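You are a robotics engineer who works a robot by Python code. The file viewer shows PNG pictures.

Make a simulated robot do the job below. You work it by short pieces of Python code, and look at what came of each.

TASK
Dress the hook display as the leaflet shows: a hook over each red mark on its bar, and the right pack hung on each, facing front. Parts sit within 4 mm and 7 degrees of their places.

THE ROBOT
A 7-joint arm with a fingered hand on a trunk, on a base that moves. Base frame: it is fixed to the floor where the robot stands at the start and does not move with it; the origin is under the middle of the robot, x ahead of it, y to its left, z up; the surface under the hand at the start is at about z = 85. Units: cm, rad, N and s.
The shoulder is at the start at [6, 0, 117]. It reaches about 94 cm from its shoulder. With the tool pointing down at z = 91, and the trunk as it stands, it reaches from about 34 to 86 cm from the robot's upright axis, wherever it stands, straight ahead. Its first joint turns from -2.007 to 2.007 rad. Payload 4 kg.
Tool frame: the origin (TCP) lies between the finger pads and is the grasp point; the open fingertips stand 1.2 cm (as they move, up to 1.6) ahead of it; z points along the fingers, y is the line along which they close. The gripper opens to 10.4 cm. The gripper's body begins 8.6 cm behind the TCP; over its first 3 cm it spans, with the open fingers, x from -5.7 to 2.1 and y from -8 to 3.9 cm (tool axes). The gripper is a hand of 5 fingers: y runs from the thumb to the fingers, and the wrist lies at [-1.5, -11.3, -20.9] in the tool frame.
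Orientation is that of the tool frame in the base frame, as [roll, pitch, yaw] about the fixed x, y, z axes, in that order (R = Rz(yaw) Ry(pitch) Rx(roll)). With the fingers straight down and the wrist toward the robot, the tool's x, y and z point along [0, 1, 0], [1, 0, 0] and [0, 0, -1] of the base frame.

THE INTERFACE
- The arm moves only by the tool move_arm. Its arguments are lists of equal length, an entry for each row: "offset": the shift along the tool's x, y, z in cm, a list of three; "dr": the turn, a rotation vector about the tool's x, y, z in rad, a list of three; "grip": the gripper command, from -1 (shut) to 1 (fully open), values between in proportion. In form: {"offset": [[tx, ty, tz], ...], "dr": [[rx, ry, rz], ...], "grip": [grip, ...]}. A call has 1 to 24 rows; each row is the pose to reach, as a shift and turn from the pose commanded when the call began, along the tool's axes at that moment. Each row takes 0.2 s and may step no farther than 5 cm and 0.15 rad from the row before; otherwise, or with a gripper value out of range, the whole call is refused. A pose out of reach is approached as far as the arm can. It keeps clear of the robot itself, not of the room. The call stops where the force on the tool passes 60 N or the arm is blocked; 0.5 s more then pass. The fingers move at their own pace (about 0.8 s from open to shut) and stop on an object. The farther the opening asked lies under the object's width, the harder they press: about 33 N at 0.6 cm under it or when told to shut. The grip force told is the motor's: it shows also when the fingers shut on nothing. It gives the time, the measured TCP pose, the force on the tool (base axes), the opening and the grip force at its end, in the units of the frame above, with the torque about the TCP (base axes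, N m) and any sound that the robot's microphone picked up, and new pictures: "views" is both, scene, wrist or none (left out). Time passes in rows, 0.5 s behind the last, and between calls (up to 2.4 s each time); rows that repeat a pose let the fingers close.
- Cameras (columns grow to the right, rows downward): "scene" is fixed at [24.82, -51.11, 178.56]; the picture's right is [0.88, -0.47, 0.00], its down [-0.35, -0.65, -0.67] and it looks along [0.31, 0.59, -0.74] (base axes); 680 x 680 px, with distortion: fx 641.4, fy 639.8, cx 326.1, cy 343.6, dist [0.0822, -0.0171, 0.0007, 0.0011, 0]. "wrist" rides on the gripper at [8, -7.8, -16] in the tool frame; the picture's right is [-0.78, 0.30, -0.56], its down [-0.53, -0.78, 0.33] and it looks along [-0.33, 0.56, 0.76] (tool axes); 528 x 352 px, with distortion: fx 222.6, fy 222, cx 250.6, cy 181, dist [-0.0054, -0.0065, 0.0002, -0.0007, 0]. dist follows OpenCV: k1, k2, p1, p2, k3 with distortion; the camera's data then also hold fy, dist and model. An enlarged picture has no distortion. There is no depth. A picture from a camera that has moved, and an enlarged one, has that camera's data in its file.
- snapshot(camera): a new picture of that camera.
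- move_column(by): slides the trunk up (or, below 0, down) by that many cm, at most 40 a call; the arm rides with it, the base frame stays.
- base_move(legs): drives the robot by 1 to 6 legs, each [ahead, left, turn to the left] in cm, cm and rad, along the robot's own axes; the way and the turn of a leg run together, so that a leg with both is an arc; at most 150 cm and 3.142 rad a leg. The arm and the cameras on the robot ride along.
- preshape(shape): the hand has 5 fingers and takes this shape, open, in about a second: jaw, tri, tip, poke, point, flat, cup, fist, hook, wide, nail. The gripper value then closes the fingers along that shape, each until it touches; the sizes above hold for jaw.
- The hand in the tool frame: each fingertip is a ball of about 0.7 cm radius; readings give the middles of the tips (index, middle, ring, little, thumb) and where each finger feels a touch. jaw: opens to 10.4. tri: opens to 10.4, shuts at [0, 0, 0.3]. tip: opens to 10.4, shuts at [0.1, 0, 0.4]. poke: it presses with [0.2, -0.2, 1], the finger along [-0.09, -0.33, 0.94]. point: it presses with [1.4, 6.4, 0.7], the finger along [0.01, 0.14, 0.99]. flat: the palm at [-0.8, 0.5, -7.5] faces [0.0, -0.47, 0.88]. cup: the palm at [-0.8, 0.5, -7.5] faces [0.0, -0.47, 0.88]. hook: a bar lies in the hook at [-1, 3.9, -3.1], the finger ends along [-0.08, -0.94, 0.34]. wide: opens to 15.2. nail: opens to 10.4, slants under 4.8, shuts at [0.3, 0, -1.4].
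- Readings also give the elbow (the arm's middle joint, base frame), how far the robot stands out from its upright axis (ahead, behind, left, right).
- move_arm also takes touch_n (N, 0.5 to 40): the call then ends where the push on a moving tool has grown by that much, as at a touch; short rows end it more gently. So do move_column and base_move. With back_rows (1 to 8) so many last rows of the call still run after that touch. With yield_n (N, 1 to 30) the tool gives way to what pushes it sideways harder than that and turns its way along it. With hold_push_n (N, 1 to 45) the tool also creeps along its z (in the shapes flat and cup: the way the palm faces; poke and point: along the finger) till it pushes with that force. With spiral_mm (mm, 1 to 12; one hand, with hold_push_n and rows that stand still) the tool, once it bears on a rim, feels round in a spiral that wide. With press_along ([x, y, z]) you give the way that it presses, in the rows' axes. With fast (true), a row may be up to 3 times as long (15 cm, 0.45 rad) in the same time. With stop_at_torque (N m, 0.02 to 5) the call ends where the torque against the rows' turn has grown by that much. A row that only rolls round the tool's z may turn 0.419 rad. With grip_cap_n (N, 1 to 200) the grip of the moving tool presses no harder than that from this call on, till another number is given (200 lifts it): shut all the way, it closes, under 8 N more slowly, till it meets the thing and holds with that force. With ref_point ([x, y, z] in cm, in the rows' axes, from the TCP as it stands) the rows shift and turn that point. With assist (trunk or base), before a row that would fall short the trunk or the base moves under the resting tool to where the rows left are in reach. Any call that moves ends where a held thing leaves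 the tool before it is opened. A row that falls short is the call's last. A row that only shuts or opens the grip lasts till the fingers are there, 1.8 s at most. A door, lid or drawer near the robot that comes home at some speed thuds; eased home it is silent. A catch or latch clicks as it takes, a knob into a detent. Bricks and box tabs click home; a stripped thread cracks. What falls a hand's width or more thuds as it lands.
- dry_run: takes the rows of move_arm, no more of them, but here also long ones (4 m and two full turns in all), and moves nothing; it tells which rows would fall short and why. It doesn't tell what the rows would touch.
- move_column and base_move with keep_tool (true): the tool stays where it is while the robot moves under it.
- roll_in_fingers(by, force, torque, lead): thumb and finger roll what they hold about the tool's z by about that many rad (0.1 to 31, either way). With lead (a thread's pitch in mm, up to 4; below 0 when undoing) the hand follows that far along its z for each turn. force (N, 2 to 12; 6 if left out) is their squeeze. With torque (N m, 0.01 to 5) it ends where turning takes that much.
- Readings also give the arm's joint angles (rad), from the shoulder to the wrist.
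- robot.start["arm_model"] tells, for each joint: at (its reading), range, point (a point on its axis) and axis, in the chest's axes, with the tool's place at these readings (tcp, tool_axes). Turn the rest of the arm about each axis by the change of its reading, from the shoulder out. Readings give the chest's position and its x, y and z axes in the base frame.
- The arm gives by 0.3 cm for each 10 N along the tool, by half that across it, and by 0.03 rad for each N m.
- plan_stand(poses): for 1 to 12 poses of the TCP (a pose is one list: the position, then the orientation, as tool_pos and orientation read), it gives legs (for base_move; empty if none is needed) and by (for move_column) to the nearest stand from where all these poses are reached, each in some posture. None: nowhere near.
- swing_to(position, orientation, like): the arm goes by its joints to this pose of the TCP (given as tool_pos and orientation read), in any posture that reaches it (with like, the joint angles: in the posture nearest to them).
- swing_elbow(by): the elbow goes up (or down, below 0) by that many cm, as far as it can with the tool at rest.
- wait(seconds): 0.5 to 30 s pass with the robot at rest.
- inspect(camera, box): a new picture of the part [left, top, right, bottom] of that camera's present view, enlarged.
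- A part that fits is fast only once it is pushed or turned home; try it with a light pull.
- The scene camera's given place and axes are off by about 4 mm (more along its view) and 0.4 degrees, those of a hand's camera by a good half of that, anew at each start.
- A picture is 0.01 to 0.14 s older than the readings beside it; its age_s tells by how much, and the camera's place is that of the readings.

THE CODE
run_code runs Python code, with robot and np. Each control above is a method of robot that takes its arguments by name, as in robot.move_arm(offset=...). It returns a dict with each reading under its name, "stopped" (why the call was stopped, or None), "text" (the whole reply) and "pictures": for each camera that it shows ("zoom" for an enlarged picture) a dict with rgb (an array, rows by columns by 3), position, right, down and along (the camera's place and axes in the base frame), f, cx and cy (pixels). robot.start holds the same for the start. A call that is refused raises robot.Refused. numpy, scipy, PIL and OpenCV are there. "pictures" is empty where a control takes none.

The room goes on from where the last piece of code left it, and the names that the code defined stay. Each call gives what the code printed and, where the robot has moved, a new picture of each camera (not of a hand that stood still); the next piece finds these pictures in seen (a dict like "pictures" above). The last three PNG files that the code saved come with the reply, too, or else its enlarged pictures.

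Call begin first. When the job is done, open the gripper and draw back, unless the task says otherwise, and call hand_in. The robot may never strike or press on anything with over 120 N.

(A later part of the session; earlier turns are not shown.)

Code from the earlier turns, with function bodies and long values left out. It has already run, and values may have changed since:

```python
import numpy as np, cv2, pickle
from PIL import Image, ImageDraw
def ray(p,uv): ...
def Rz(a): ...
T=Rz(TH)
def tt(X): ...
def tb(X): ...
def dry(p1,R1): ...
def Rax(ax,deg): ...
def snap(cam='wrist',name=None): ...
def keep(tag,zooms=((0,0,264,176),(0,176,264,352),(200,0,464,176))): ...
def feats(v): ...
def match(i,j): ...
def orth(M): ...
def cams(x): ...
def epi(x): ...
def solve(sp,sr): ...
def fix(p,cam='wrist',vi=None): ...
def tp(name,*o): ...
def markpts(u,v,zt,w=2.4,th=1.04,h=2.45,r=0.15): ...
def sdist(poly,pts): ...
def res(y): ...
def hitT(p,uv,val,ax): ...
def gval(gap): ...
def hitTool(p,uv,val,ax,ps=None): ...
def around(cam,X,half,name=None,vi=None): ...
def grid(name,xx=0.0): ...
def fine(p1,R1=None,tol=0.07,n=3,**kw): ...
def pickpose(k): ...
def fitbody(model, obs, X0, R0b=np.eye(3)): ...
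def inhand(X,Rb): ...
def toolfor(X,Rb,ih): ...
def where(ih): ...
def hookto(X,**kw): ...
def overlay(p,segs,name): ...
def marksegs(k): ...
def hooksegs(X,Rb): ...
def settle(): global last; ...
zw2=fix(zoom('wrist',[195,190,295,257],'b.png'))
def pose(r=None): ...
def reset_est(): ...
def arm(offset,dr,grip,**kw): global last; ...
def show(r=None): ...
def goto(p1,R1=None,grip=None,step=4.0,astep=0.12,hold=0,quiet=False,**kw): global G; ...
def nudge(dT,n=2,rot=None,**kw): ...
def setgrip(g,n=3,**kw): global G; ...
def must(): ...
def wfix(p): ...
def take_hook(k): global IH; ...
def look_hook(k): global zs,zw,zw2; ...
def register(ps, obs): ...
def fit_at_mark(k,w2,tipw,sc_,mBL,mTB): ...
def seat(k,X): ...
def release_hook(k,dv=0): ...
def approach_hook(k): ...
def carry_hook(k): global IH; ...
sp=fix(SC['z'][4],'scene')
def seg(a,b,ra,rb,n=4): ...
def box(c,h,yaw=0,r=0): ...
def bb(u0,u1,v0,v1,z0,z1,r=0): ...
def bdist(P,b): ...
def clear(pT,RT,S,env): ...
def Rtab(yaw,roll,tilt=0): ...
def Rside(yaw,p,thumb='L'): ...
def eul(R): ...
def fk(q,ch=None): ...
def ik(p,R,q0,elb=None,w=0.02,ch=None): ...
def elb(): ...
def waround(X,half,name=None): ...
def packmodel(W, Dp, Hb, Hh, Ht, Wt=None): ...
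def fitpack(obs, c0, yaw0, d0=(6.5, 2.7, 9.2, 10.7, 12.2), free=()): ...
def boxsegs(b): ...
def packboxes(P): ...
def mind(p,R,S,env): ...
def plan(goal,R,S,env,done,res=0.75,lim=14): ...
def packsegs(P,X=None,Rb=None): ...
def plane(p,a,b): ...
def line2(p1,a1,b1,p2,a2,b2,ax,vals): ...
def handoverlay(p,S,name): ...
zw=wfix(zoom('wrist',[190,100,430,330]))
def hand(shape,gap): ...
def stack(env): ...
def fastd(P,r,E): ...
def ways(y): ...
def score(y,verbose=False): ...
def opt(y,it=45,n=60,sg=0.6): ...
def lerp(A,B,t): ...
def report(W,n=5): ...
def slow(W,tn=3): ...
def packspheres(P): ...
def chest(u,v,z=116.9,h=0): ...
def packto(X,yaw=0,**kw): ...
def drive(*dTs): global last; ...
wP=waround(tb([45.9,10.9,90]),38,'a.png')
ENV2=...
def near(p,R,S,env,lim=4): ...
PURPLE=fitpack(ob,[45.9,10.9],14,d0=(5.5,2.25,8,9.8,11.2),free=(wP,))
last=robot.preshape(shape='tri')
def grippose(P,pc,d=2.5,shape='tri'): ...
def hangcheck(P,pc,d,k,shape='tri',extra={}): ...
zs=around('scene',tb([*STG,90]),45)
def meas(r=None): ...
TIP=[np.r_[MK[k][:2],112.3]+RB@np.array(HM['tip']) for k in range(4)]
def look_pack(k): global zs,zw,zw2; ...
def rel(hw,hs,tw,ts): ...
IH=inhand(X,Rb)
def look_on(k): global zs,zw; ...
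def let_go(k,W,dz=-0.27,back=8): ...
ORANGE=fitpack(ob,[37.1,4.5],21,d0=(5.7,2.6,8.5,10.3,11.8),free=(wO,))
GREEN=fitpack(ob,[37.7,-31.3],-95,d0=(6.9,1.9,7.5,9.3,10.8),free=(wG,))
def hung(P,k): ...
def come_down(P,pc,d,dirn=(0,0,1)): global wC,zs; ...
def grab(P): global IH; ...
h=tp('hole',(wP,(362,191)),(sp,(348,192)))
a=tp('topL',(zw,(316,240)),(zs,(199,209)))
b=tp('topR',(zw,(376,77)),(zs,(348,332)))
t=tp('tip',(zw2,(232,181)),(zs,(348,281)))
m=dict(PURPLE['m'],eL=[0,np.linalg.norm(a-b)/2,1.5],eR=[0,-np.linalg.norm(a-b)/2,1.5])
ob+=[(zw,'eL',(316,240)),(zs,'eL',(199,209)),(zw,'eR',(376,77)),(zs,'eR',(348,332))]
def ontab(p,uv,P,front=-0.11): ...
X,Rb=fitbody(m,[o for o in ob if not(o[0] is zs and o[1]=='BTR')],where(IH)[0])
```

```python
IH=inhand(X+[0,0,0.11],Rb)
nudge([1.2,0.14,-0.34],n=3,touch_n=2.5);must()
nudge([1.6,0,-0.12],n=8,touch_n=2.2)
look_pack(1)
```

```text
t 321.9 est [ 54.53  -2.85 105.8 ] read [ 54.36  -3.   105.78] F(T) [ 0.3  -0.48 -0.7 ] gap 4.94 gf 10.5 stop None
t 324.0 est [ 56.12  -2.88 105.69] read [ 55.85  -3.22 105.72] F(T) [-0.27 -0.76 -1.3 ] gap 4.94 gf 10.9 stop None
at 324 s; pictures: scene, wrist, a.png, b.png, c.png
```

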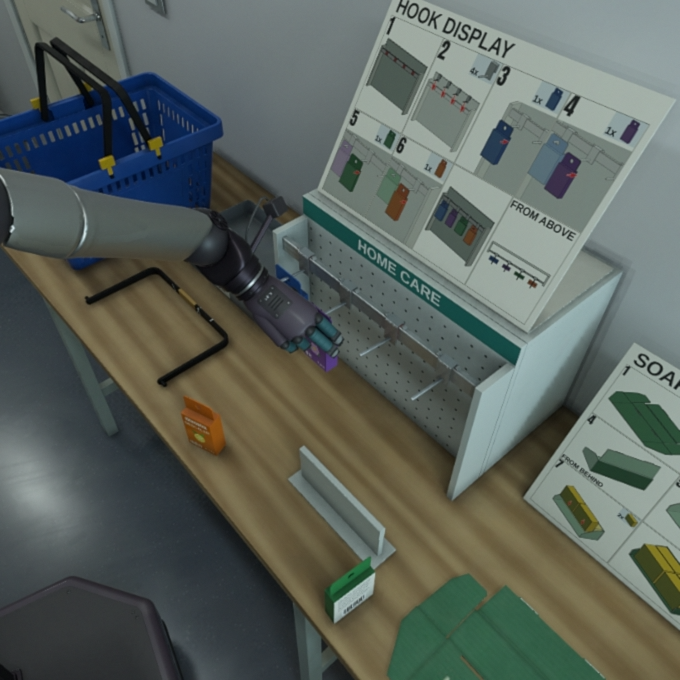

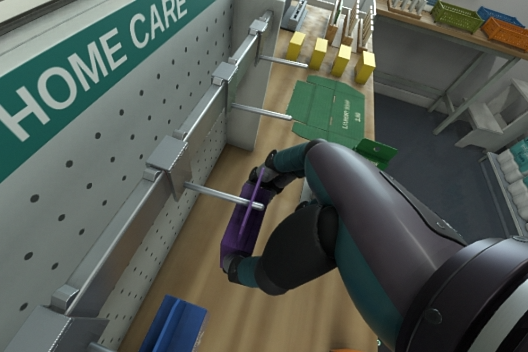

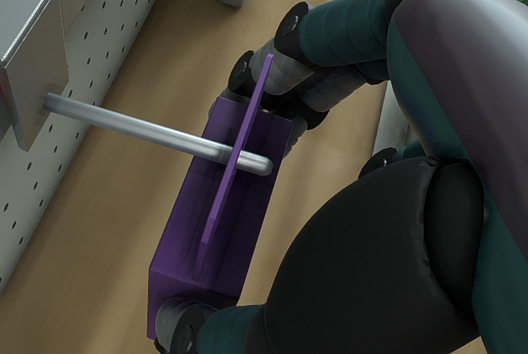

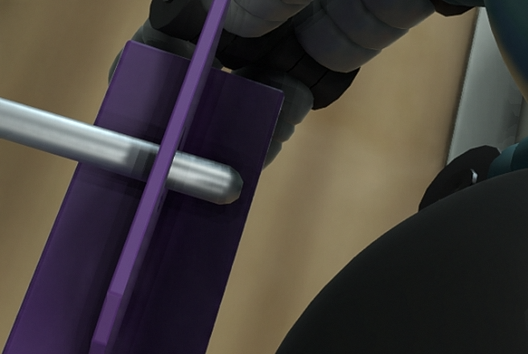

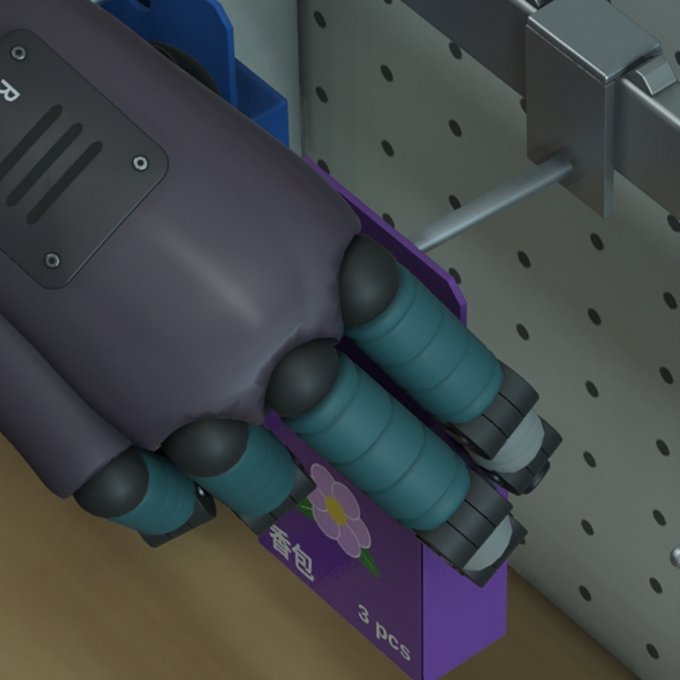

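```python
nudge([1.92,0,-0.2],n=6,touch_n=2.5);must()
def let_go(k,W,dz=-0.27,back=8):
    nudge([0,0,dz],n=2,touch_n=2.5)
    setgrip(gval(W+0.3),n=3); setgrip(gval(W+1.4),n=3)
    nudge([-3,0,0],n=4,touch_n=3); nudge([3-back,0,0.5],n=3)
    look_on(k)
let_go(1,5.64)
```

```text
t 325.7 est [ 58.05  -2.9  105.5 ] read [ 57.89  -3.23 105.58] F(T) [-0.61  0.03 -1.  ] gap 4.94 gf 10.4 stop None
t 326.5 est [ 58.06  -2.9  105.23] read [ 57.94  -3.11 105.2 ] F(T) [-0.16 -0.27  0.5 ] gap 4.94 gf 9.9 stop None
t 328.3 est [ 58.07  -2.88 105.22] read [ 57.86  -3.   105.21] F(T) [ 0.05 -0.04 -0.06] gap 6.02 gf 0.1 stop None
[[0.89, 3.68, 0.37], [-0.77, 3.66, 0.44], [-2.52, -0.71, -5.64], [-3.57, -0.81, -6.25], [-0.02, -3.84, 0.24]] None
t 329.3 est [ 58.07  -2.86 105.22] read [ 57.86  -3.   105.22] F(T) [ 0.18  0.04 -0.06] gap 7.26 gf 0.0 stop None
[[0.89, 4.2, 0.33], [-0.8, 4.21, 0.4], [-2.52, -0.71, -5.64], [-3.59, -0.75, -6.18], [0.01, -4.23, 0.25]] None
t 331.0 est [ 55.08  -2.86 105.21] read [ 54.91  -3.04 105.17] F(T) [-0.2   0.04  0.8 ] gap 7.26 gf 0.1 stop None
t 332.0 est [ 50.09  -2.85 105.74] read [ 49.93  -3.04 105.9 ] F(T) [-0.58 -0.28  0.  ] gap 7.26 gf 0.1 stop None
at 332 s; pictures: scene, wrist, a.png, c.png
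```

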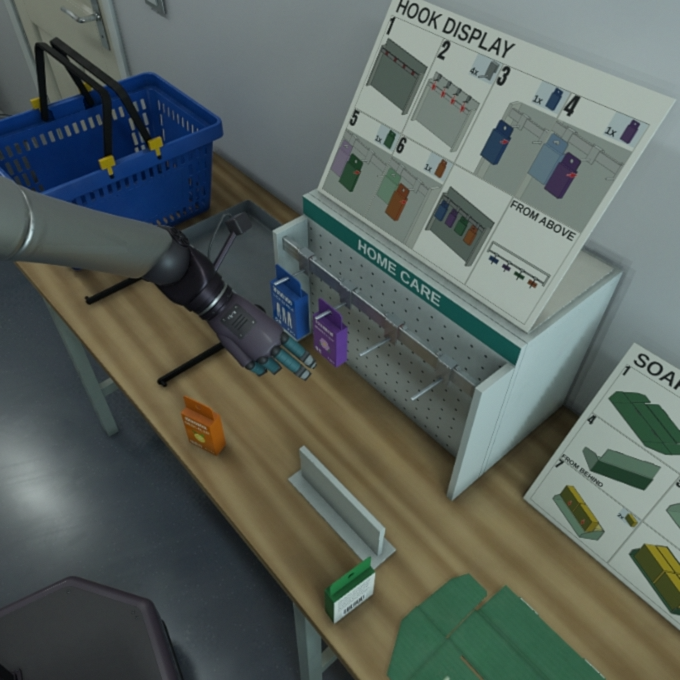

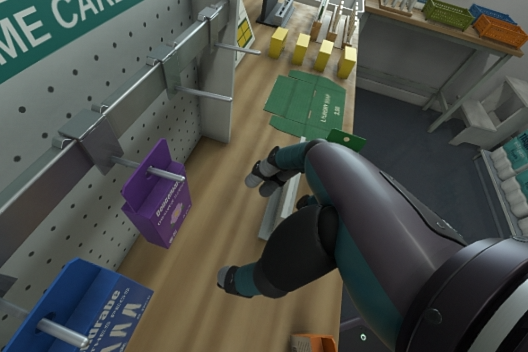

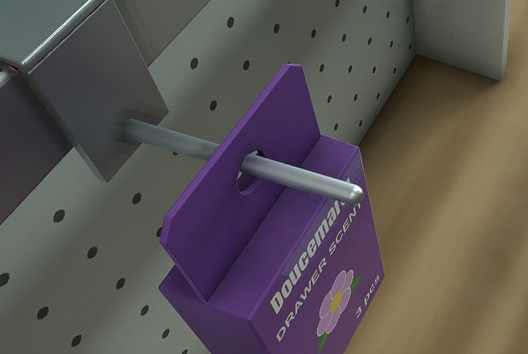

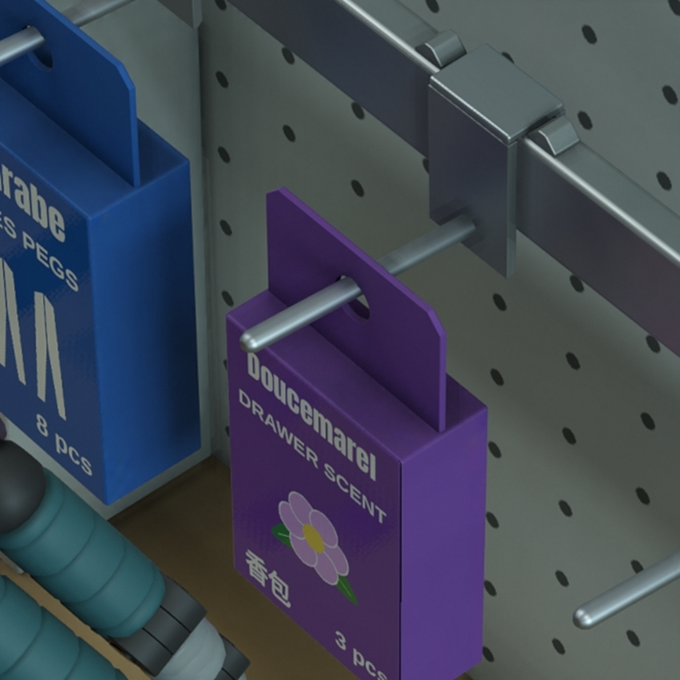

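```python
ob=[(zw,k,uv) for k,uv in dict(FTR=(359,146),BTL=(158,286),FTL=(248,320),hole=(249,171)).items()]+[(zs,k,uv) for k,uv in dict(FTL=(227,315),FTR=(401,461),BTR=(487,406),hole=(355,296),FBL=(234,565)).items()]
fitbody(PURPLE['m'],ob,[58.2,-3,109])
for k,b in packboxes(hung(PURPLE,1)).items(): ENV2['purple'+k]=b
GREEN['dim']=np.array([7.0,2.0,7.55,9.4,10.85]);GREEN['m']=packmodel(*GREEN['dim'])
for pc in (35,42,50):
  for d in (1.6,2.3):
    p,R=grippose(GREEN,pc,d);print(pc,d,near(p,R,hand('tri',8.8),ENV2,4),hangcheck(GREEN,pc,d,2))
  print(ik(tb(p),T@R,np.array(last['joint angles']),tb([15,5,150])))
```

```text
fit T [ 58.31  -3.02 108.72] rot deg [-0.29 -0.2  -0.33] res 0.11057814366283326
35 1.6 {'table': 3.3, 'rack': 0.5, 'greenbody': 0.8, 'greentab': 1.3} {'purplebody': 1.1, 'purpletab': 1.8, 'body': 0.7, 'tab': 1.2}
35 2.3 {'table': 2.6, 'rack': 0.0, 'greenbody': 0.8, 'greentab': 1.6} {'rod2': 2.3, 'purplebody': 1.1, 'purpletab': 2.0, 'body': 0.7, 'tab': 1.5}
(array([ 0.15,  1.32, -0.08,  1.06,  2.26, -1.46,  0.46]), np.float64(0.01569352223765662), array([ 29.15,  -2.93, 126.33]), array([ 50.72, -14.04, 101.11]))
42 1.6 {'table': 3.9, 'rack': 0.8, 'rod2': 2.8, 'greenbody': 0.8, 'greentab': 1.3} {'rod2': 2.2, 'purplebody': 1.1, 'purpletab': 1.7, 'body': 0.7, 'tab': 1.2}
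42 2.3 {'table': 3.2, 'rack': 0.8, 'rod2': 3.3, 'greenbody': 0.8, 'greentab': 1.6} {'rod2': 1.9, 'purplebody': 1.1, 'purpletab': 1.8, 'body': 0.7, 'tab': 1.5}
(array([ 0.17,  1.28, -0.1 ,  1.06,  2.35, -1.42,  0.33]), np.float64(0.015038492127645641), array([ 28.61,  -3.32, 127.62]), array([ 50.59, -15.51, 103.26]))
50 1.6 {'rack': 0.8, 'rod2': 2.7, 'rod3': 3.4, 'greenbody': 0.8, 'greentab': 1.3} {'rod2': 1.6, 'purplebody': 1.0, 'purpletab': 1.6, 'body': 0.7, 'tab': 1.2}
50 2.3 {'table': 3.9, 'rack': 0.8, 'rod2': 3.0, 'rod3': 3.7, 'greenbody': 0.8, 'greentab': 1.5} {'rod2': 1.6, 'purplebody': 1.0, 'purpletab': 1.7, 'body': 0.7, 'tab': 1.4}
(array([ 0.19,  1.25, -0.12,  1.05,  2.46, -1.4 ,  0.18]), np.float64(0.014628841582963898), array([ 28.01,  -3.89, 128.67]), array([ 50.41, -17.49, 105.47]))
at 332 s; pictures: none, as the robot has not moved
```

```python
pG,RG=grippose(GREEN,45,1.9);fw=Rz(np.radians(GREEN['yaw']))[:,0]
Sg=hand('tri',8.6)
GP=[pG-3.8*fw+[-4.5,0,14],pG-3.8*fw+[-4.5,0,1.5],pG-3.6*fw+[0,0,1.0],pG]
def armS(q):
    pts=tt(fk(q)[2]);return np.array(seg(pts[3],pts[5],5.2,4.3,10))
q=np.array(last['joint angles'])
for a,b in zip(GP[:-1],GP[1:]):
    for t in (0,.33,.66,1):
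        p=a+t*(b-a);q=ik(tb(p),T@RG,q,tb([15,0,150]))[0]
        print(p,near(p,RG,Sg,ENV2,3),near(np.zeros(3),np.eye(3),armS(q),ENV2,4),q)
```

```text
[ 33.64 -27.2  104.78] {} {} [ 0.24  0.85  0.06  1.4   2.29 -1.53  0.29]
[ 33.64 -27.2  100.65] {} {} [ 0.24  0.93  0.05  1.4   2.28 -1.48  0.35]
[ 33.64 -27.2   96.53] {'greentab': 2.6} {} [ 0.23  1.02  0.05  1.38  2.28 -1.44  0.4 ]
[ 33.64 -27.2   92.28] {'greenbody': 1.7, 'greentab': 2.6} {} [ 0.23  1.11  0.04  1.35  2.27 -1.39  0.44]
[ 33.64 -27.2   92.28] {'greenbody': 1.7, 'greentab': 2.6} {} [ 0.23  1.11  0.04  1.35  2.27 -1.39  0.44]
[ 35.12 -27.27  92.11] {'greenbody': 1.8, 'greentab': 2.7} {'rod2': 3.6} [ 0.22  1.14  0.05  1.28  2.28 -1.42  0.42]
[ 36.6  -27.33  91.95] {'rack': 2.2, 'rod2': 2.5, 'greenbody': 1.8, 'greentab': 2.8} {'rod2': 2.3} [ 0.21  1.17  0.05  1.21  2.28 -1.45  0.4 ]
[ 38.12 -27.4   91.78] {'rack': 0.6, 'rod2': 1.2, 'greenbody': 1.8, 'greentab': 2.7} {'rod2': 1.1} [ 0.2   1.21  0.06  1.14  2.29 -1.49  0.38]
[ 38.12 -27.4   91.78] {'rack': 0.6, 'rod2': 1.2, 'greenbody': 1.8, 'greentab': 2.7} {'rod2': 1.1} [ 0.2   1.21  0.06  1.14  2.29 -1.49  0.38]
[ 38.01 -28.58  91.45] {'rack': 0.7, 'rod2': 1.5, 'greenbody': 1.0, 'greentab': 1.8} {'rod2': 1.4} [ 0.22  1.22  0.05  1.12  2.28 -1.48  0.36]
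[ 37.91 -29.77  91.12] {'rack': 0.7, 'rod2': 2.1, 'greenbody': 0.7, 'greentab': 1.4} {'rod2': 1.9} [ 0.23  1.24  0.04  1.09  2.28 -1.47  0.34]
[ 37.79 -30.99  90.78] {'rack': 0.8, 'rod2': 2.8, 'greenbody': 0.7, 'greentab': 1.3} {'rod2': 2.6} [ 0.24  1.26  0.02  1.07  2.28 -1.46  0.32]
at 332 s; pictures: none, as the robot has not moved
```

```python
def yawed(R,a): return Rz(np.radians(a))@R
pG,RG=grippose(dict(GREEN,yaw=GREEN['yaw']+2),42,1.8)
GW=[(pG-4.2*fw+[-4,0,15],yawed(RG,14)),(pG-4.2*fw+[-3,0,2],yawed(RG,14)),(pG-3.6*fw+[-0.5,0,1.0],yawed(RG,9)),(pG-1.5*fw+[-0.15,0,0.4],yawed(RG,3)),(pG,RG)]
q=np.array(last['joint angles'])
for A,B in zip(GW[:-1],GW[1:]):
    for t in (.33,.66,1):
        p,R=lerp(A,B,t);q=ik(tb(p),T@R,q,tb([15,0,150]))[0]
        print(p,near(p,R,Sg,ENV2,3),near(np.zeros(3),np.eye(3),armS(q),ENV2,4))
goto(tb([42,-4,109]),grip=gval(8.6))
goto(tb([36,-16,109]),T@Rside(-35,50));elb()
goto(tb(GW[0][0]),T@GW[0][1],step=3,astep=0.1);elb()
goto(tb(GW[1][0]),T@GW[1][1],step=1.5,touch_n=3);must();elb()
wC=waround(tb([*GREEN['c'],91]),70); overlay(wC,packsegs(GREEN),'a.png')
```

```text
[ 34.5  -26.79 101.57] {} {}
[ 34.83 -26.79  97.28] {} {}
[ 35.17 -26.79  92.86] {} {}
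[ 35.97 -26.99  92.53] {'greenbody': 2.7} {}
[ 36.78 -27.18  92.2 ] {'rack': 2.3, 'greenbody': 2.0, 'greentab': 2.7} {}
[ 37.61 -27.39  91.86] {'rack': 1.4, 'greenbody': 1.3, 'greentab': 2.1} {}
[ 37.66 -28.08  91.67] {'rack': 1.3, 'greenbody': 1.0, 'greentab': 1.7} {}
[ 37.72 -28.77  91.47] {'rack': 1.2, 'greenbody': 0.9, 'greentab': 1.5} {'rod2': 3.7}
[ 37.77 -29.48  91.26] {'rack': 1.1, 'greenbody': 0.8, 'greentab': 1.3} {'rod2': 3.2}
[ 37.78 -29.97  91.13] {'rack': 1.0, 'greenbody': 0.7, 'greentab': 1.3} {'rod2': 3.1}
[ 37.78 -30.46  91.  ] {'rack': 1.0, 'greenbody': 0.6, 'greentab': 1.3} {'rod2': 3.1}
[ 37.79 -30.97  90.86] {'rack': 0.9, 'greenbody': 0.7, 'greentab': 1.3} {'rod2': 3.1}
t 333.0 est [ 42.01  -4.   109.  ] read [ 41.88  -4.22 109.  ] F(T) [0.01 0.51 0.  ] gap 8.8 gf 0.0 stop None
t 334.7 est [ 36.02 -16.   109.  ] read [ 35.92 -16.25 108.98] F(T) [0.4  0.42 0.5 ] gap 8.8 gf 0.1 stop None
   q [0.382, 0.344, 0.401, 2.117, 1.745, -0.988, 0.068] elbow T [  7.06   2.33 150.79]
t 337.6 est [ 34.16 -26.8  105.86] read [ 33.89 -27.08 105.86] F(T) [ 0.35 -0.28  0.  ] gap 8.8 gf 0.0 stop None
   q [0.365, 0.744, 0.269, 1.641, 1.984, -1.426, 0.353] elbow T [ 17.42  -3.42 143.45]
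t 343.3 est [ 35.14 -26.79  92.84] read [ 34.77 -27.04  92.73] F(T) [-0.05  0.22 -0.1 ] gap 8.8 gf 0.0 stop None
   q [0.318, 1.051, 0.218, 1.548, 1.908, -1.33, 0.548] elbow T [ 23.5   -6.09 134.9 ]
at 343 s; pictures: scene, wrist, a.png
```

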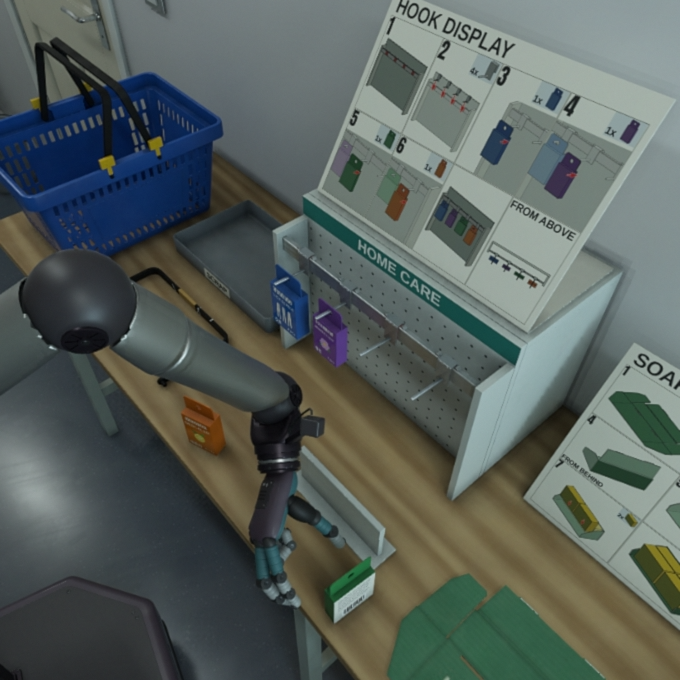

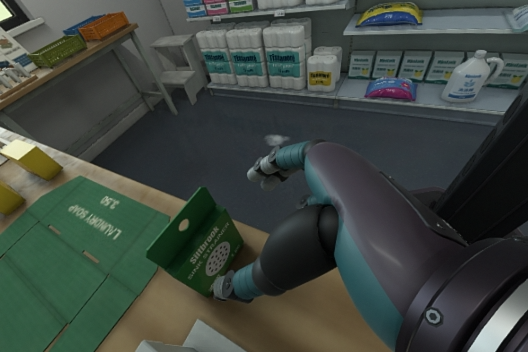

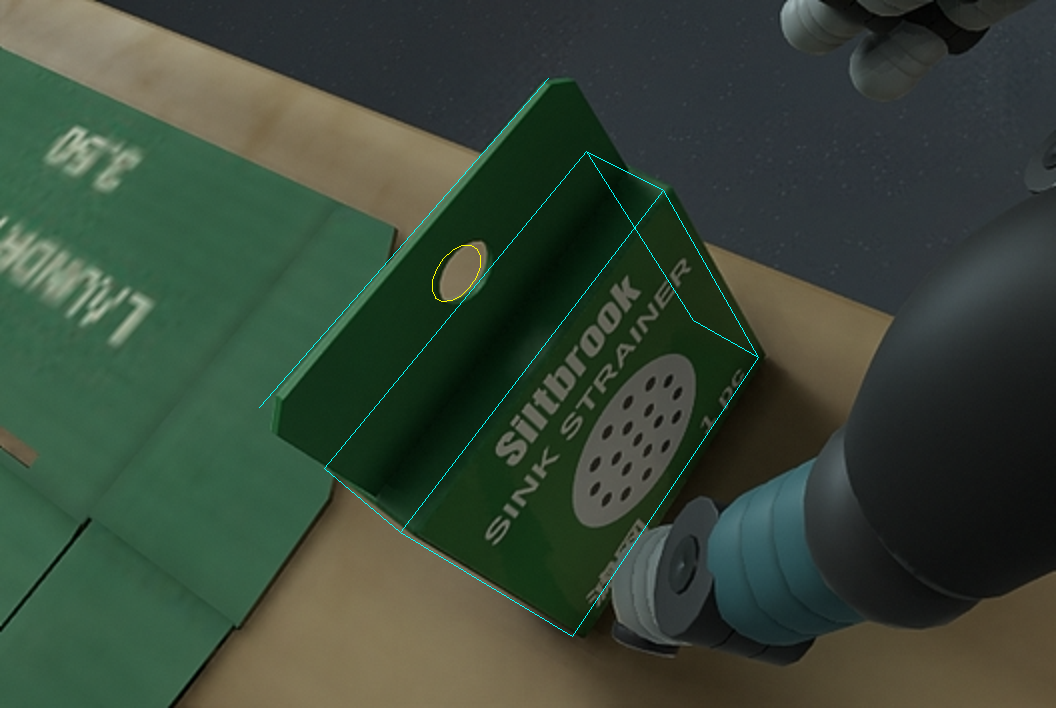

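```python
sh=np.array([-0.1,0.05,0])
for W in GW[2:]: slow((W[0]+sh,W[1]))
wC=waround(tb([*GREEN['c'],91]),75); overlay(wC,packsegs(GREEN),'a.png'); zs=around('scene',tb([*GREEN['c'],92]),55,'b.png')
p0,Rr=pose();print([(tt(p0+Rr@t)-np.r_[GREEN['c'],0])@Rz(np.radians(GREEN['yaw'])) for t in last['fingertips']])
```

```text
t 344.8 est [ 37.53 -27.35  91.84] read [ 37.44 -27.63  91.7 ] F(T) [ 0.33  0.54 -0.1 ] gap 8.8 gf 0.1 stop None
   q [0.302, 1.145, 0.229, 1.36, 1.977, -1.417, 0.494] elbow T [ 25.35  -6.82 132.34]
t 346.6 est [ 37.67 -29.42  91.27] read [ 37.46 -29.59  91.33] F(T) [0.58 0.28 0.4 ] gap 8.8 gf 0.1 stop None
   q [0.325, 1.21, 0.223, 1.22, 2.032, -1.482, 0.461] elbow T [ 25.46  -7.4  129.73]
t 347.8 est [ 37.69 -30.9   90.85] read [ 37.48 -30.98  90.78] F(T) [-0.41 -0.93 -0.3 ] gap 8.8 gf 0.1 stop None
   q [0.342, 1.257, 0.22, 1.126, 2.054, -1.518, 0.431] elbow T [ 25.68  -8.47 128.44]
[array([ 0.64, -5.1 , 91.29]), array([-0.43, -5.07, 89.98]), array([-6.24,  0.4 , 92.75]), array([-7.3 ,  0.55, 92.27]), array([-0.29,  4.96, 90.56])]
at 348 s; pictures: scene, wrist, a.png, b.png
```

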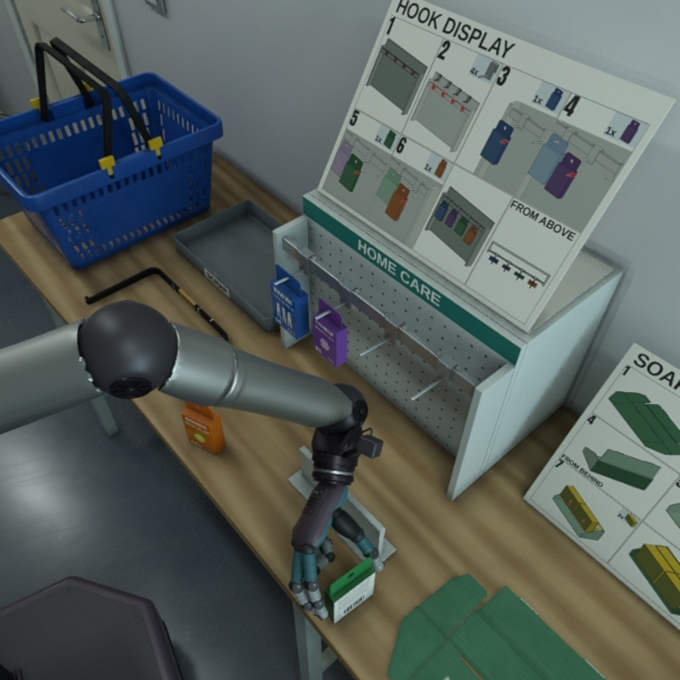

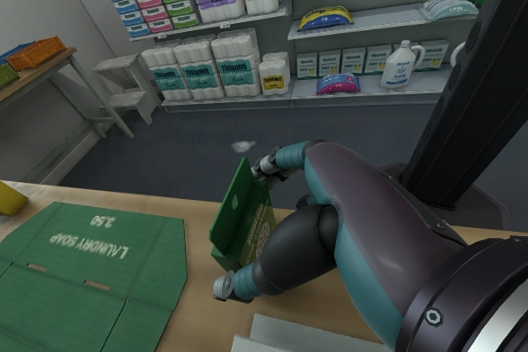

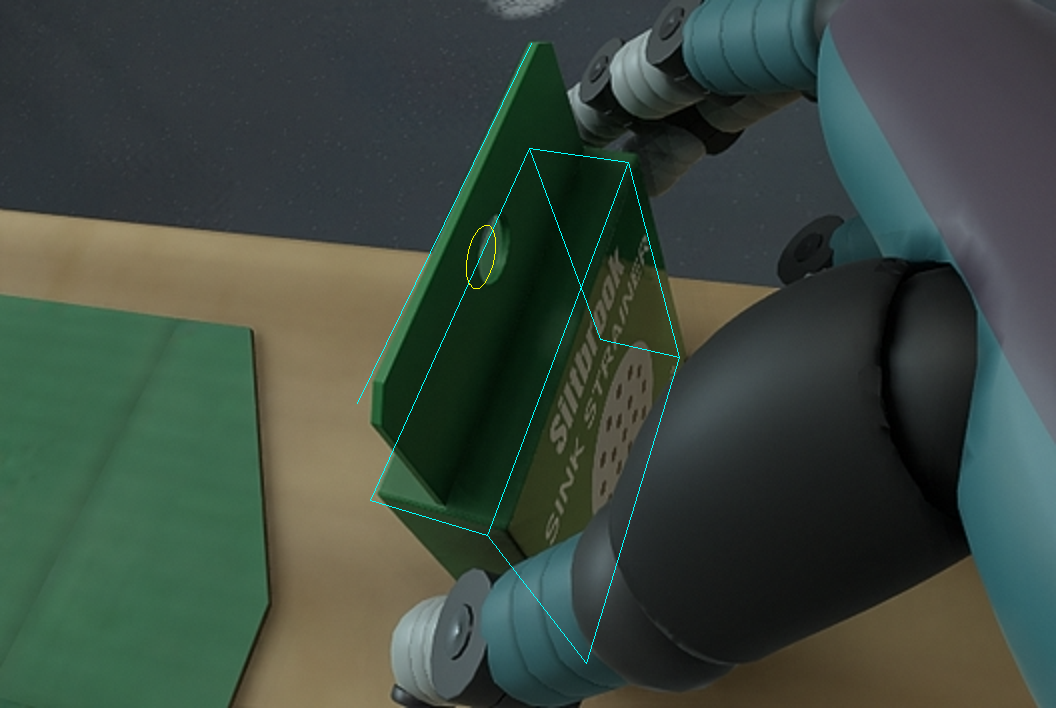

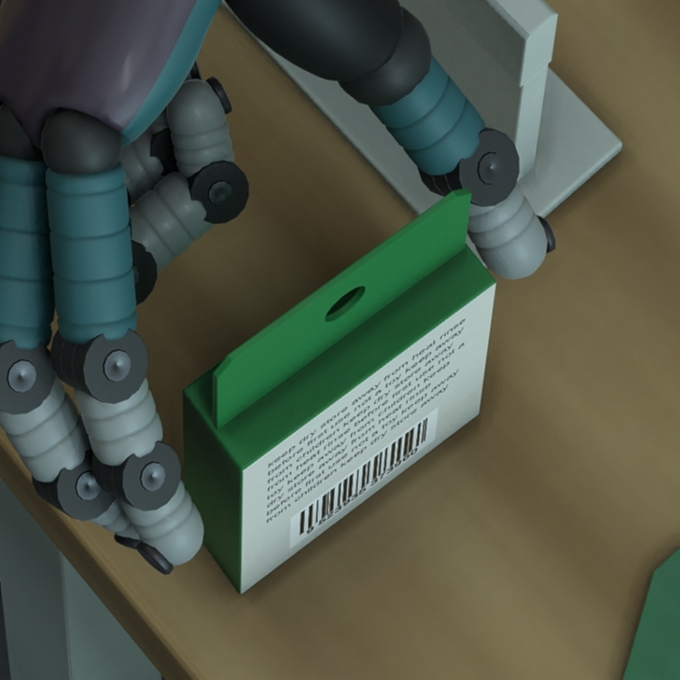

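```python
nudge(-0.2*fw+[-0.05,0,0],n=1)
GREEN['c']=GREEN['c']+[-0.15,0.15]
W=GREEN['dim'][0]
setgrip(gval(W+0.7),n=2,grip_cap_n=12); setgrip(gval(W-0.9),n=5,grip_cap_n=12)
t=last.get('touch');assert t and t[0] and t[1] and t[4]
IH=inhand(np.r_[GREEN['c'],GREEN['z']+GREEN['dim'][3]],Rz(np.radians(GREEN['yaw'])))
nudge([-0.3,0,1.5],n=3,touch_n=4);must()
packto([*(GREEN['c']+[-2,0]),99],-80,step=1.5,astep=0.06,touch_n=4);must()
packto([36,-28,110],-65,step=2.5,astep=0.08);elb();print(last['touch'])
```

```text
t 348.4 est [ 37.65 -30.67  90.84] read [ 37.41 -30.74  90.75] F(T) [-0.49  0.11 -0.3 ] gap 8.8 gf 0.1 stop None
t 349.7 est [ 37.64 -30.65  90.82] read [ 37.36 -30.77  90.76] F(T) [0.05 0.03 0.12] gap 7.66 gf 0.0 stop None
[[0.89, 4.64, 0.38], [-0.71, 4.47, 0.4], [-2.48, -0.71, -5.51], [-3.49, -0.85, -6.18], [0.05, -4.54, 0.23]] None
t 351.6 est [ 37.63 -30.65  90.83] read [ 37.32 -30.86  90.83] F(T) [ 0.    0.06 -0.07] gap 6.4 gf 12.2 stop None
[[0.76, 4.0, 0.47], [-0.8, 3.89, 0.36], [-2.47, -0.67, -6.51], [-3.69, -0.56, -7.01], [0.0, -3.96, 0.22]] [[0.87, 3.55, 0.36], [-0.77, 3.48, 0.38], None, None, [0.05, -3.36, 0.33]]
t 352.7 est [ 37.34 -30.66  92.34] read [ 37.23 -30.93  92.43] F(T) [-0.42  0.4  -0.5 ] gap 6.4 gf 11.4 stop None
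t 354.7 est [ 35.5  -30.67  95.59] read [ 35.24 -30.94  95.72] F(T) [ 0.03  0.61 -0.1 ] gap 6.4 gf 11.8 stop None
   pack at [ 35.61 -31.11  99.02] [ -0.01  -0.02 -79.99]
t 356.3 est [ 35.79 -27.61 106.55] read [ 35.66 -27.83 106.45] F(T) [-0.35  0.28  0.5 ] gap 6.4 gf 11.5 stop None
   pack at [ 36.02 -28.   109.98] [  0.     0.03 -65.  ]
   q [0.387, 0.658, 0.26, 1.775, 1.801, -1.229, 0.281] elbow T [ 15.37  -2.5  145.64]
[[0.89, 3.54, 0.41], [-0.93, 3.37, 0.35], None, None, [0.0, -3.42, 0.32]]
at 356 s; pictures: scene, wrist
```

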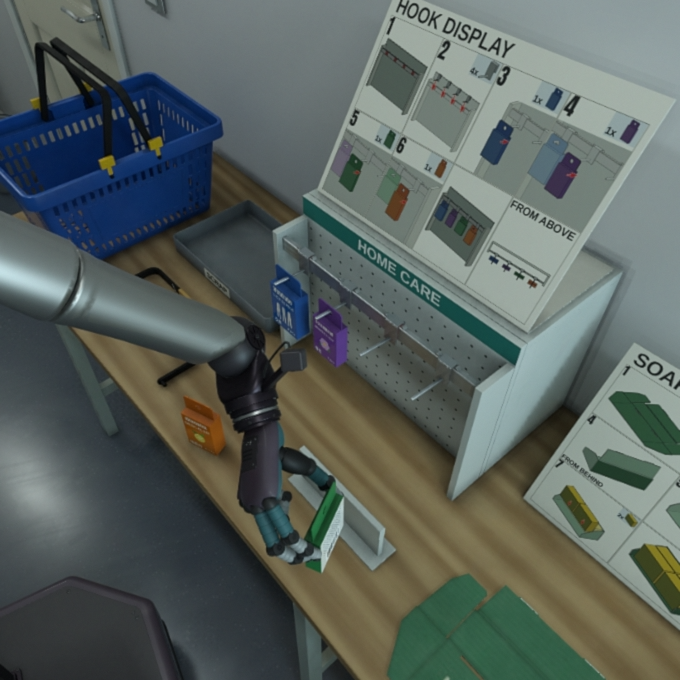

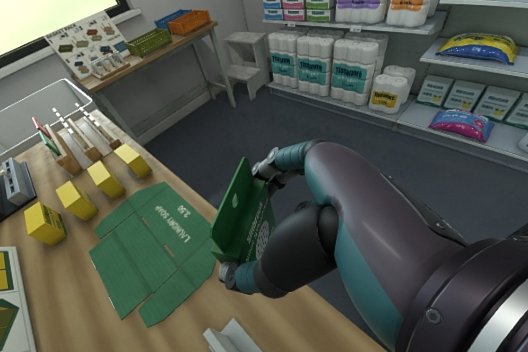

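```python
packto([47,-15,111],0.2,astep=0.1);elb()
packto(TIP[2]+[-2.0,0.1,-0.2],0.2,step=1.5,touch_n=3); elb();print(last['touch'])
look_pack(2)
```

```text
t 359.4 est [ 46.53 -15.02 107.57] read [ 46.21 -15.15 107.6 ] F(T) [-0.52  0.42  0.4 ] gap 6.4 gf 11.8 stop None
   pack at [ 46.98 -14.98 111.01] [-0.02 -0.04  0.24]
   q [0.494, 0.459, 0.342, 2.108, 0.757, -0.56, 0.457] elbow T [  8.9   -0.67 149.16]
t 362.6 est [ 52.97 -12.98 105.91] read [ 52.7  -13.11 105.8 ] F(T) [-0.35  0.28  0.8 ] gap 6.4 gf 11.5 stop None
   pack at [ 53.42 -12.94 109.34] [-0.01 -0.03  0.22]
   q [0.363, 0.602, 0.342, 1.934, 0.93, -0.621, 0.323] elbow T [ 14.23  -1.51 146.56]
[[0.96, 3.52, 0.38], [-0.9, 3.38, 0.32], None, None, [-0.04, -3.51, 0.31]]
at 363 s; pictures: scene, wrist, a.png, b.png, c.png
```

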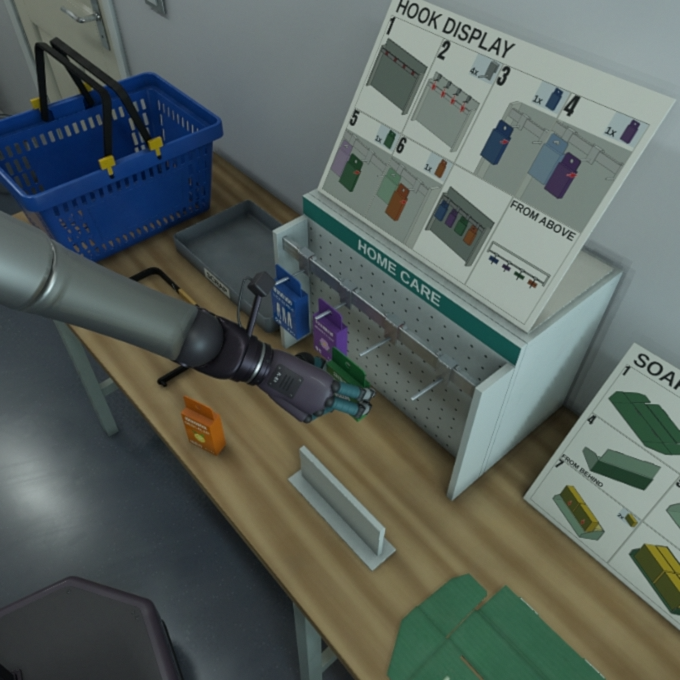

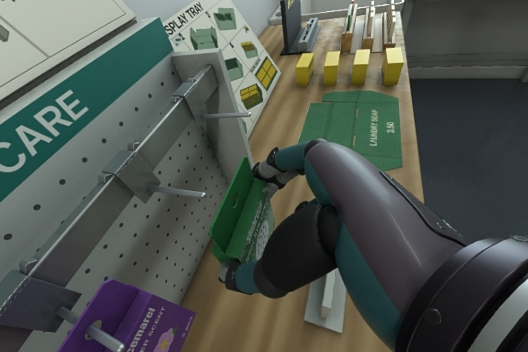

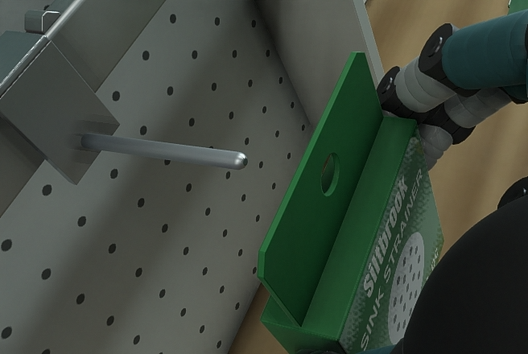

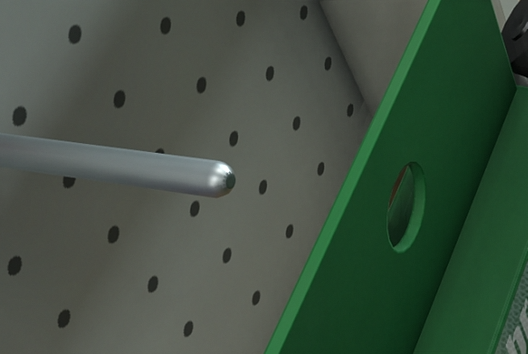

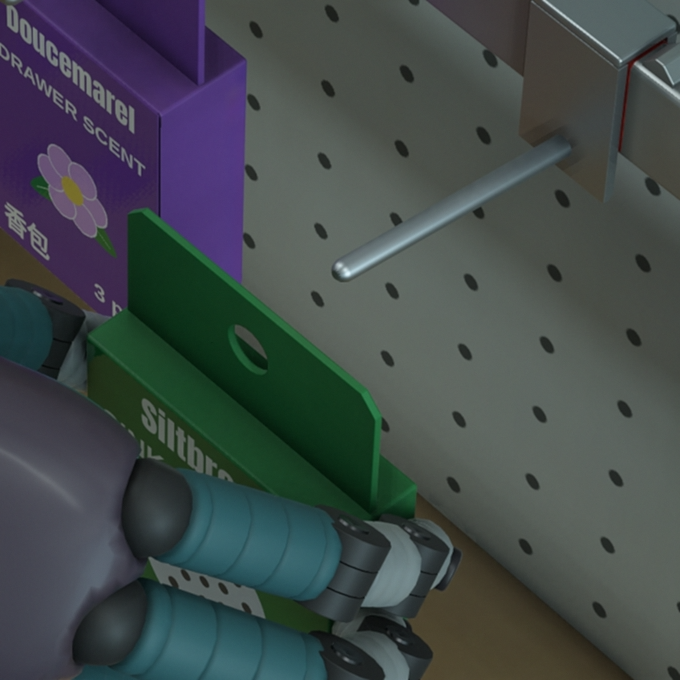

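```python
dd=rel((406,207),(248,349),(217,178),(344,269))
ob=[(zw,k,uv) for k,uv in dict(FTR=(417,121),BTL=(260,320),hole=(328,173),FTL=(338,341)).items()]+[(zs,k,uv) for k,uv in dict(FTL=(87,336),BTR=(415,486),hole=(251,347)).items()]
X,Rb=fitbody(GREEN['m'],ob,where(IH)[0])
```

```text
hole [ 53.07 -13.09 109.39] [0.11 0.11] tip [ 55.64 -12.9  109.58] [0.1 0.1] tip-hole [2.57 0.2  0.19]
fit T [ 53.08 -13.12 109.41] rot deg [ 0.28 -2.22  0.99] res 0.16354216532633808
at 363 s; pictures: none, as the robot has not moved
```

```python
IH=inhand(X,Rb)
packto(X+dd+[-1.3,0,0.03],0.2,step=0.7,astep=0.02,touch_n=3)
look_pack(2)
```

```text
t 363.8 est [ 54.12 -12.8  106.11] read [ 53.95 -13.01 106.01] F(T) [-0.21  0.46 -0.2 ] gap 6.4 gf 12.2 stop None
   pack at [ 54.36 -12.92 109.61] [-0.    0.    0.18]
at 364 s; pictures: scene, wrist, a.png, b.png, c.png
```

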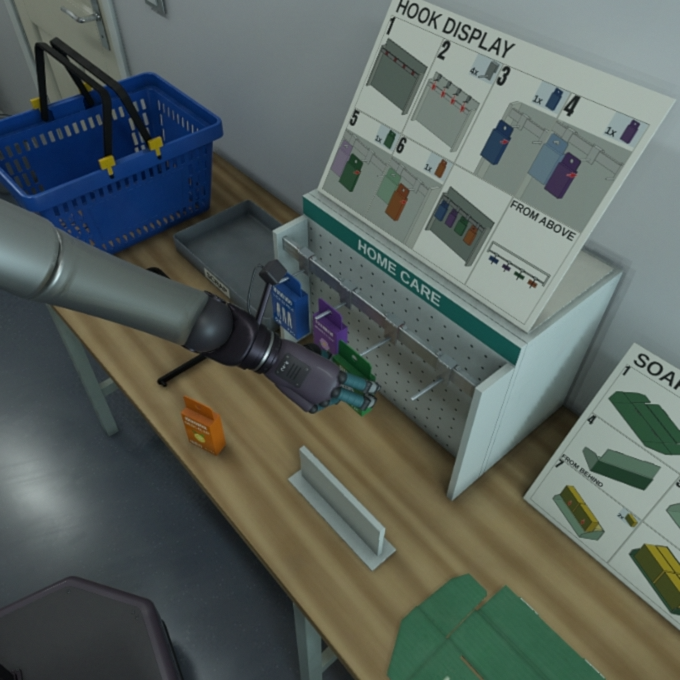

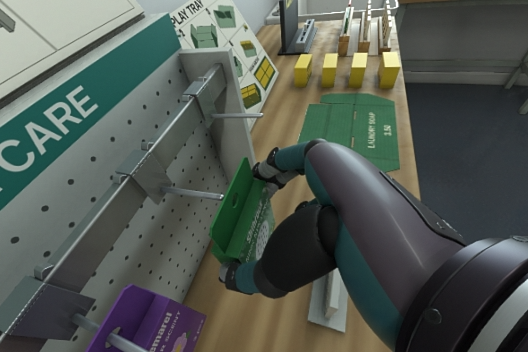

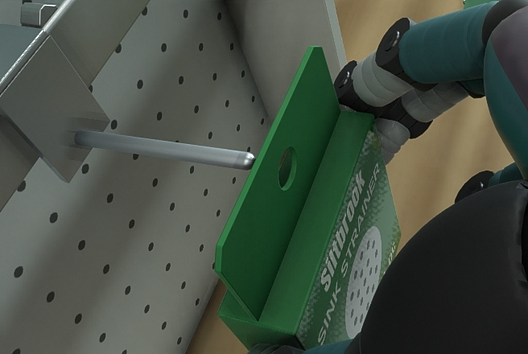

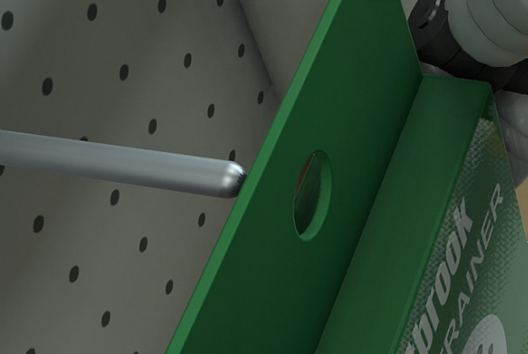

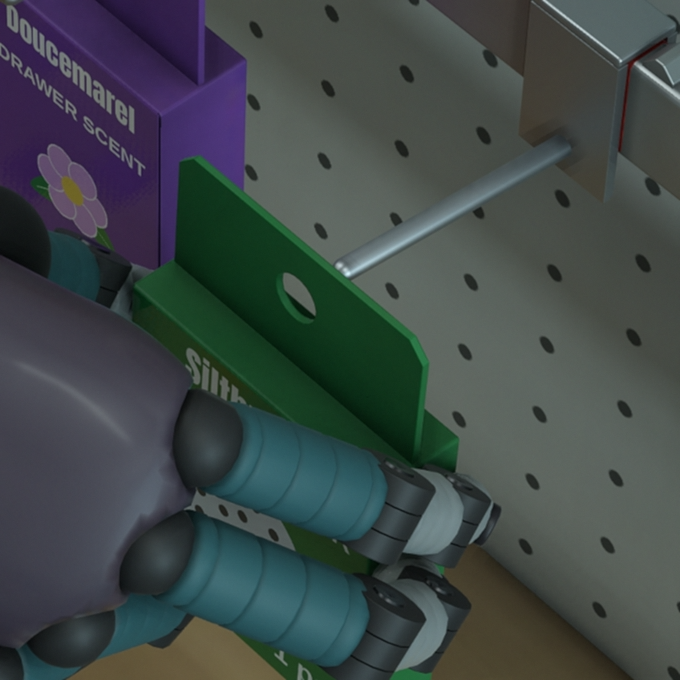

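```python
dd=rel((312,195),(295,297),(229,178),(344,269))
nudge([dd[0]-0.11+2.72,0.0,-0.38],n=12,touch_n=2.5)
look_on(2)
```

```text
hole [ 54.38 -12.88 109.64] [0.06 0.06] tip [ 55.58 -12.93 109.58] [0.05 0.05] tip-hole [ 1.19 -0.05 -0.06]
t 366.6 est [ 57.92 -12.79 105.75] read [ 57.69 -12.96 105.82] F(T) [ 0.05 -0.22  0.2 ] gap 6.47 gf 11.9 stop None
at 367 s; pictures: scene, wrist, a.png, c.png
```

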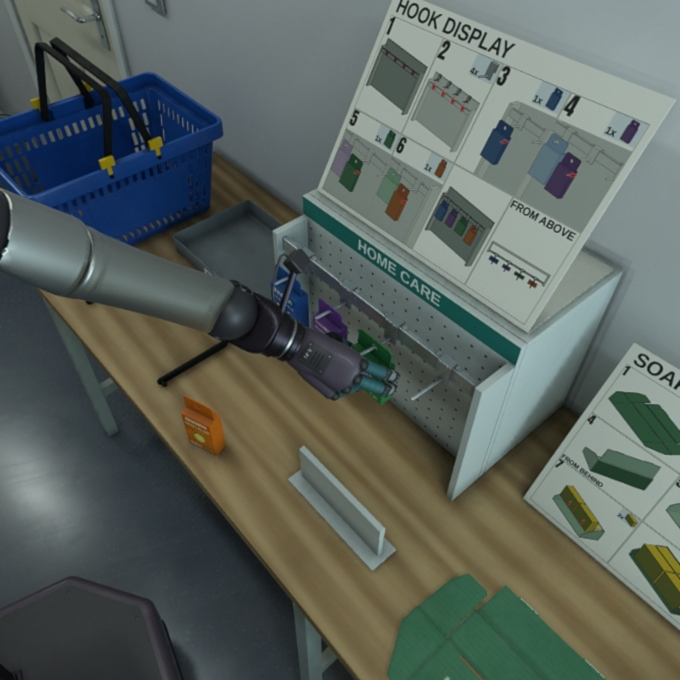

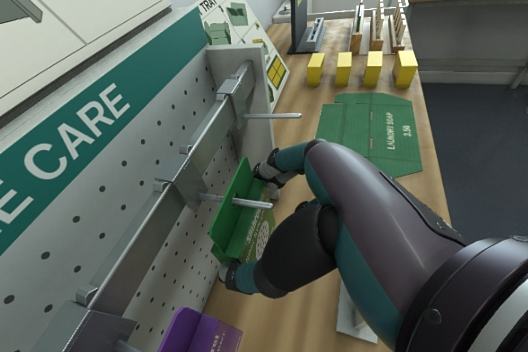

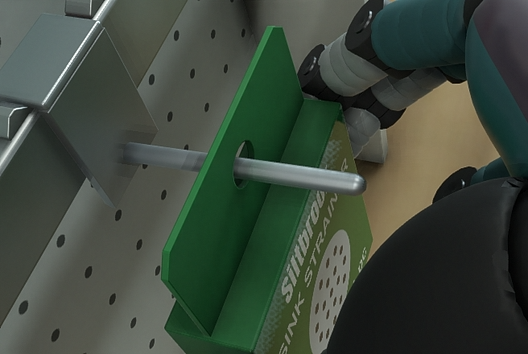

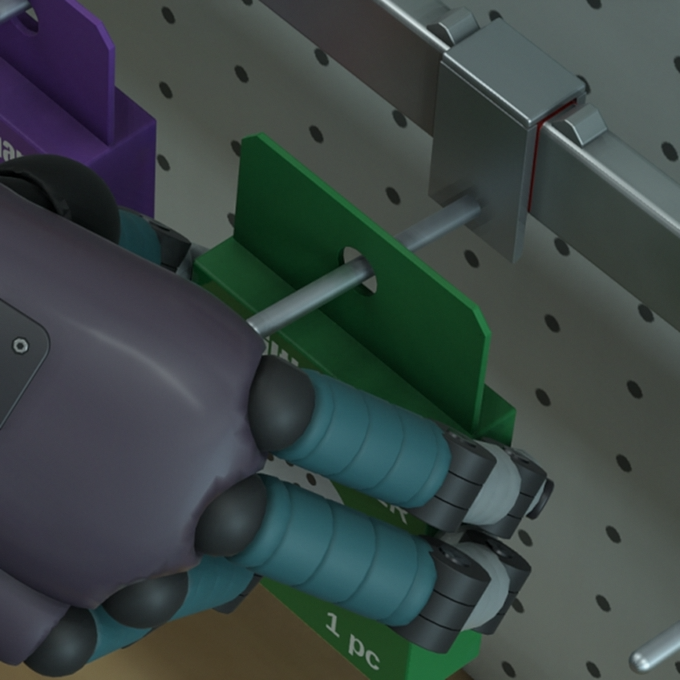

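```python
let_go(2,7.0,dz=-0.32)
for k,b in packboxes(hung(GREEN,2)).items(): ENV2['green'+k]=b
for pc in (45,52):
    p,R=grippose(ORANGE,pc,2.2);print(pc,near(p,R,hand('tri',7.9),ENV2,4),hangcheck(ORANGE,pc,2.2,3))
    print(ik(tb(p),T@R,np.array(last['joint angles']),tb([15,5,150])))
dry(tb(p),T@R)
```

```text
t 367.6 est [ 57.91 -12.79 105.41] read [ 57.68 -13.04 105.32] F(T) [ 0.42 -0.4  -0.3 ] gap 6.24 gf 12.1 stop None
t 369.4 est [ 57.91 -12.79 105.4 ] read [ 57.66 -13.02 105.35] F(T) [-0.06  0.08 -0.09] gap 7.13 gf 0.1 stop None
[[0.87, 4.44, 0.42], [-0.88, 4.39, 0.42], [-2.54, -0.74, -5.6], [-3.57, -0.77, -6.2], [-0.02, -4.54, 0.28]] None
t 370.4 est [ 57.9  -12.8  105.39] read [ 57.66 -13.03 105.35] F(T) [ 0.05  0.04 -0.28] gap 8.11 gf 0.1 stop None
[[0.89, 4.93, 0.38], [-0.91, 4.91, 0.41], [-2.54, -0.73, -5.53], [-3.57, -0.77, -6.2], [-0.04, -5.04, 0.31]] None
t 372.0 est [ 54.91 -12.8  105.41] read [ 54.71 -13.07 105.47] F(T) [ 0.31  1.37 -0.3 ] gap 8.11 gf 0.1 stop None
t 373.1 est [ 49.91 -12.82 105.92] read [ 49.73 -13.15 106.02] F(T) [0.22 0.05 0.3 ] gap 8.11 gf 0.2 stop None
45 {'orangebody': 1.0, 'orangetab': 1.7} {'sideR': 1.3, 'rod3': 1.9, 'greenbody': 0.8, 'greentab': 1.5, 'body': 0.7, 'tab': 1.4}
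(array([-0.08,  0.89,  0.13,  2.45,  0.42, -1.19,  1.01]), np.float64(0.011025209181461259), array([ 24.57,   5.54, 139.42]), array([ 18.03,   9.44, 105.26]))
52 {'orangebody': 1.0, 'orangetab': 1.6} {'sideR': 1.3, 'rod3': 1.7, 'greenbody': 0.8, 'greentab': 1.4, 'body': 0.7, 'tab': 1.4}
(array([-0.08,  0.81,  0.17,  2.43,  0.55, -1.02,  0.84]), np.float64(0.008191540495638343), array([ 22.55,   5.82, 141.74]), array([ 19.74,  10.08, 107.12]))
every row is in reach
fingertips at the last pose, as now bent (base frame): [[38.4, 8.5, 91.8], [37.2, 7.7, 90.7], [30.0, 9.7, 94.3], [28.9, 9.1, 94.2], [32.3, 16.4, 91.3]]
at 373 s; pictures: scene, wrist, a.png, c.png
```

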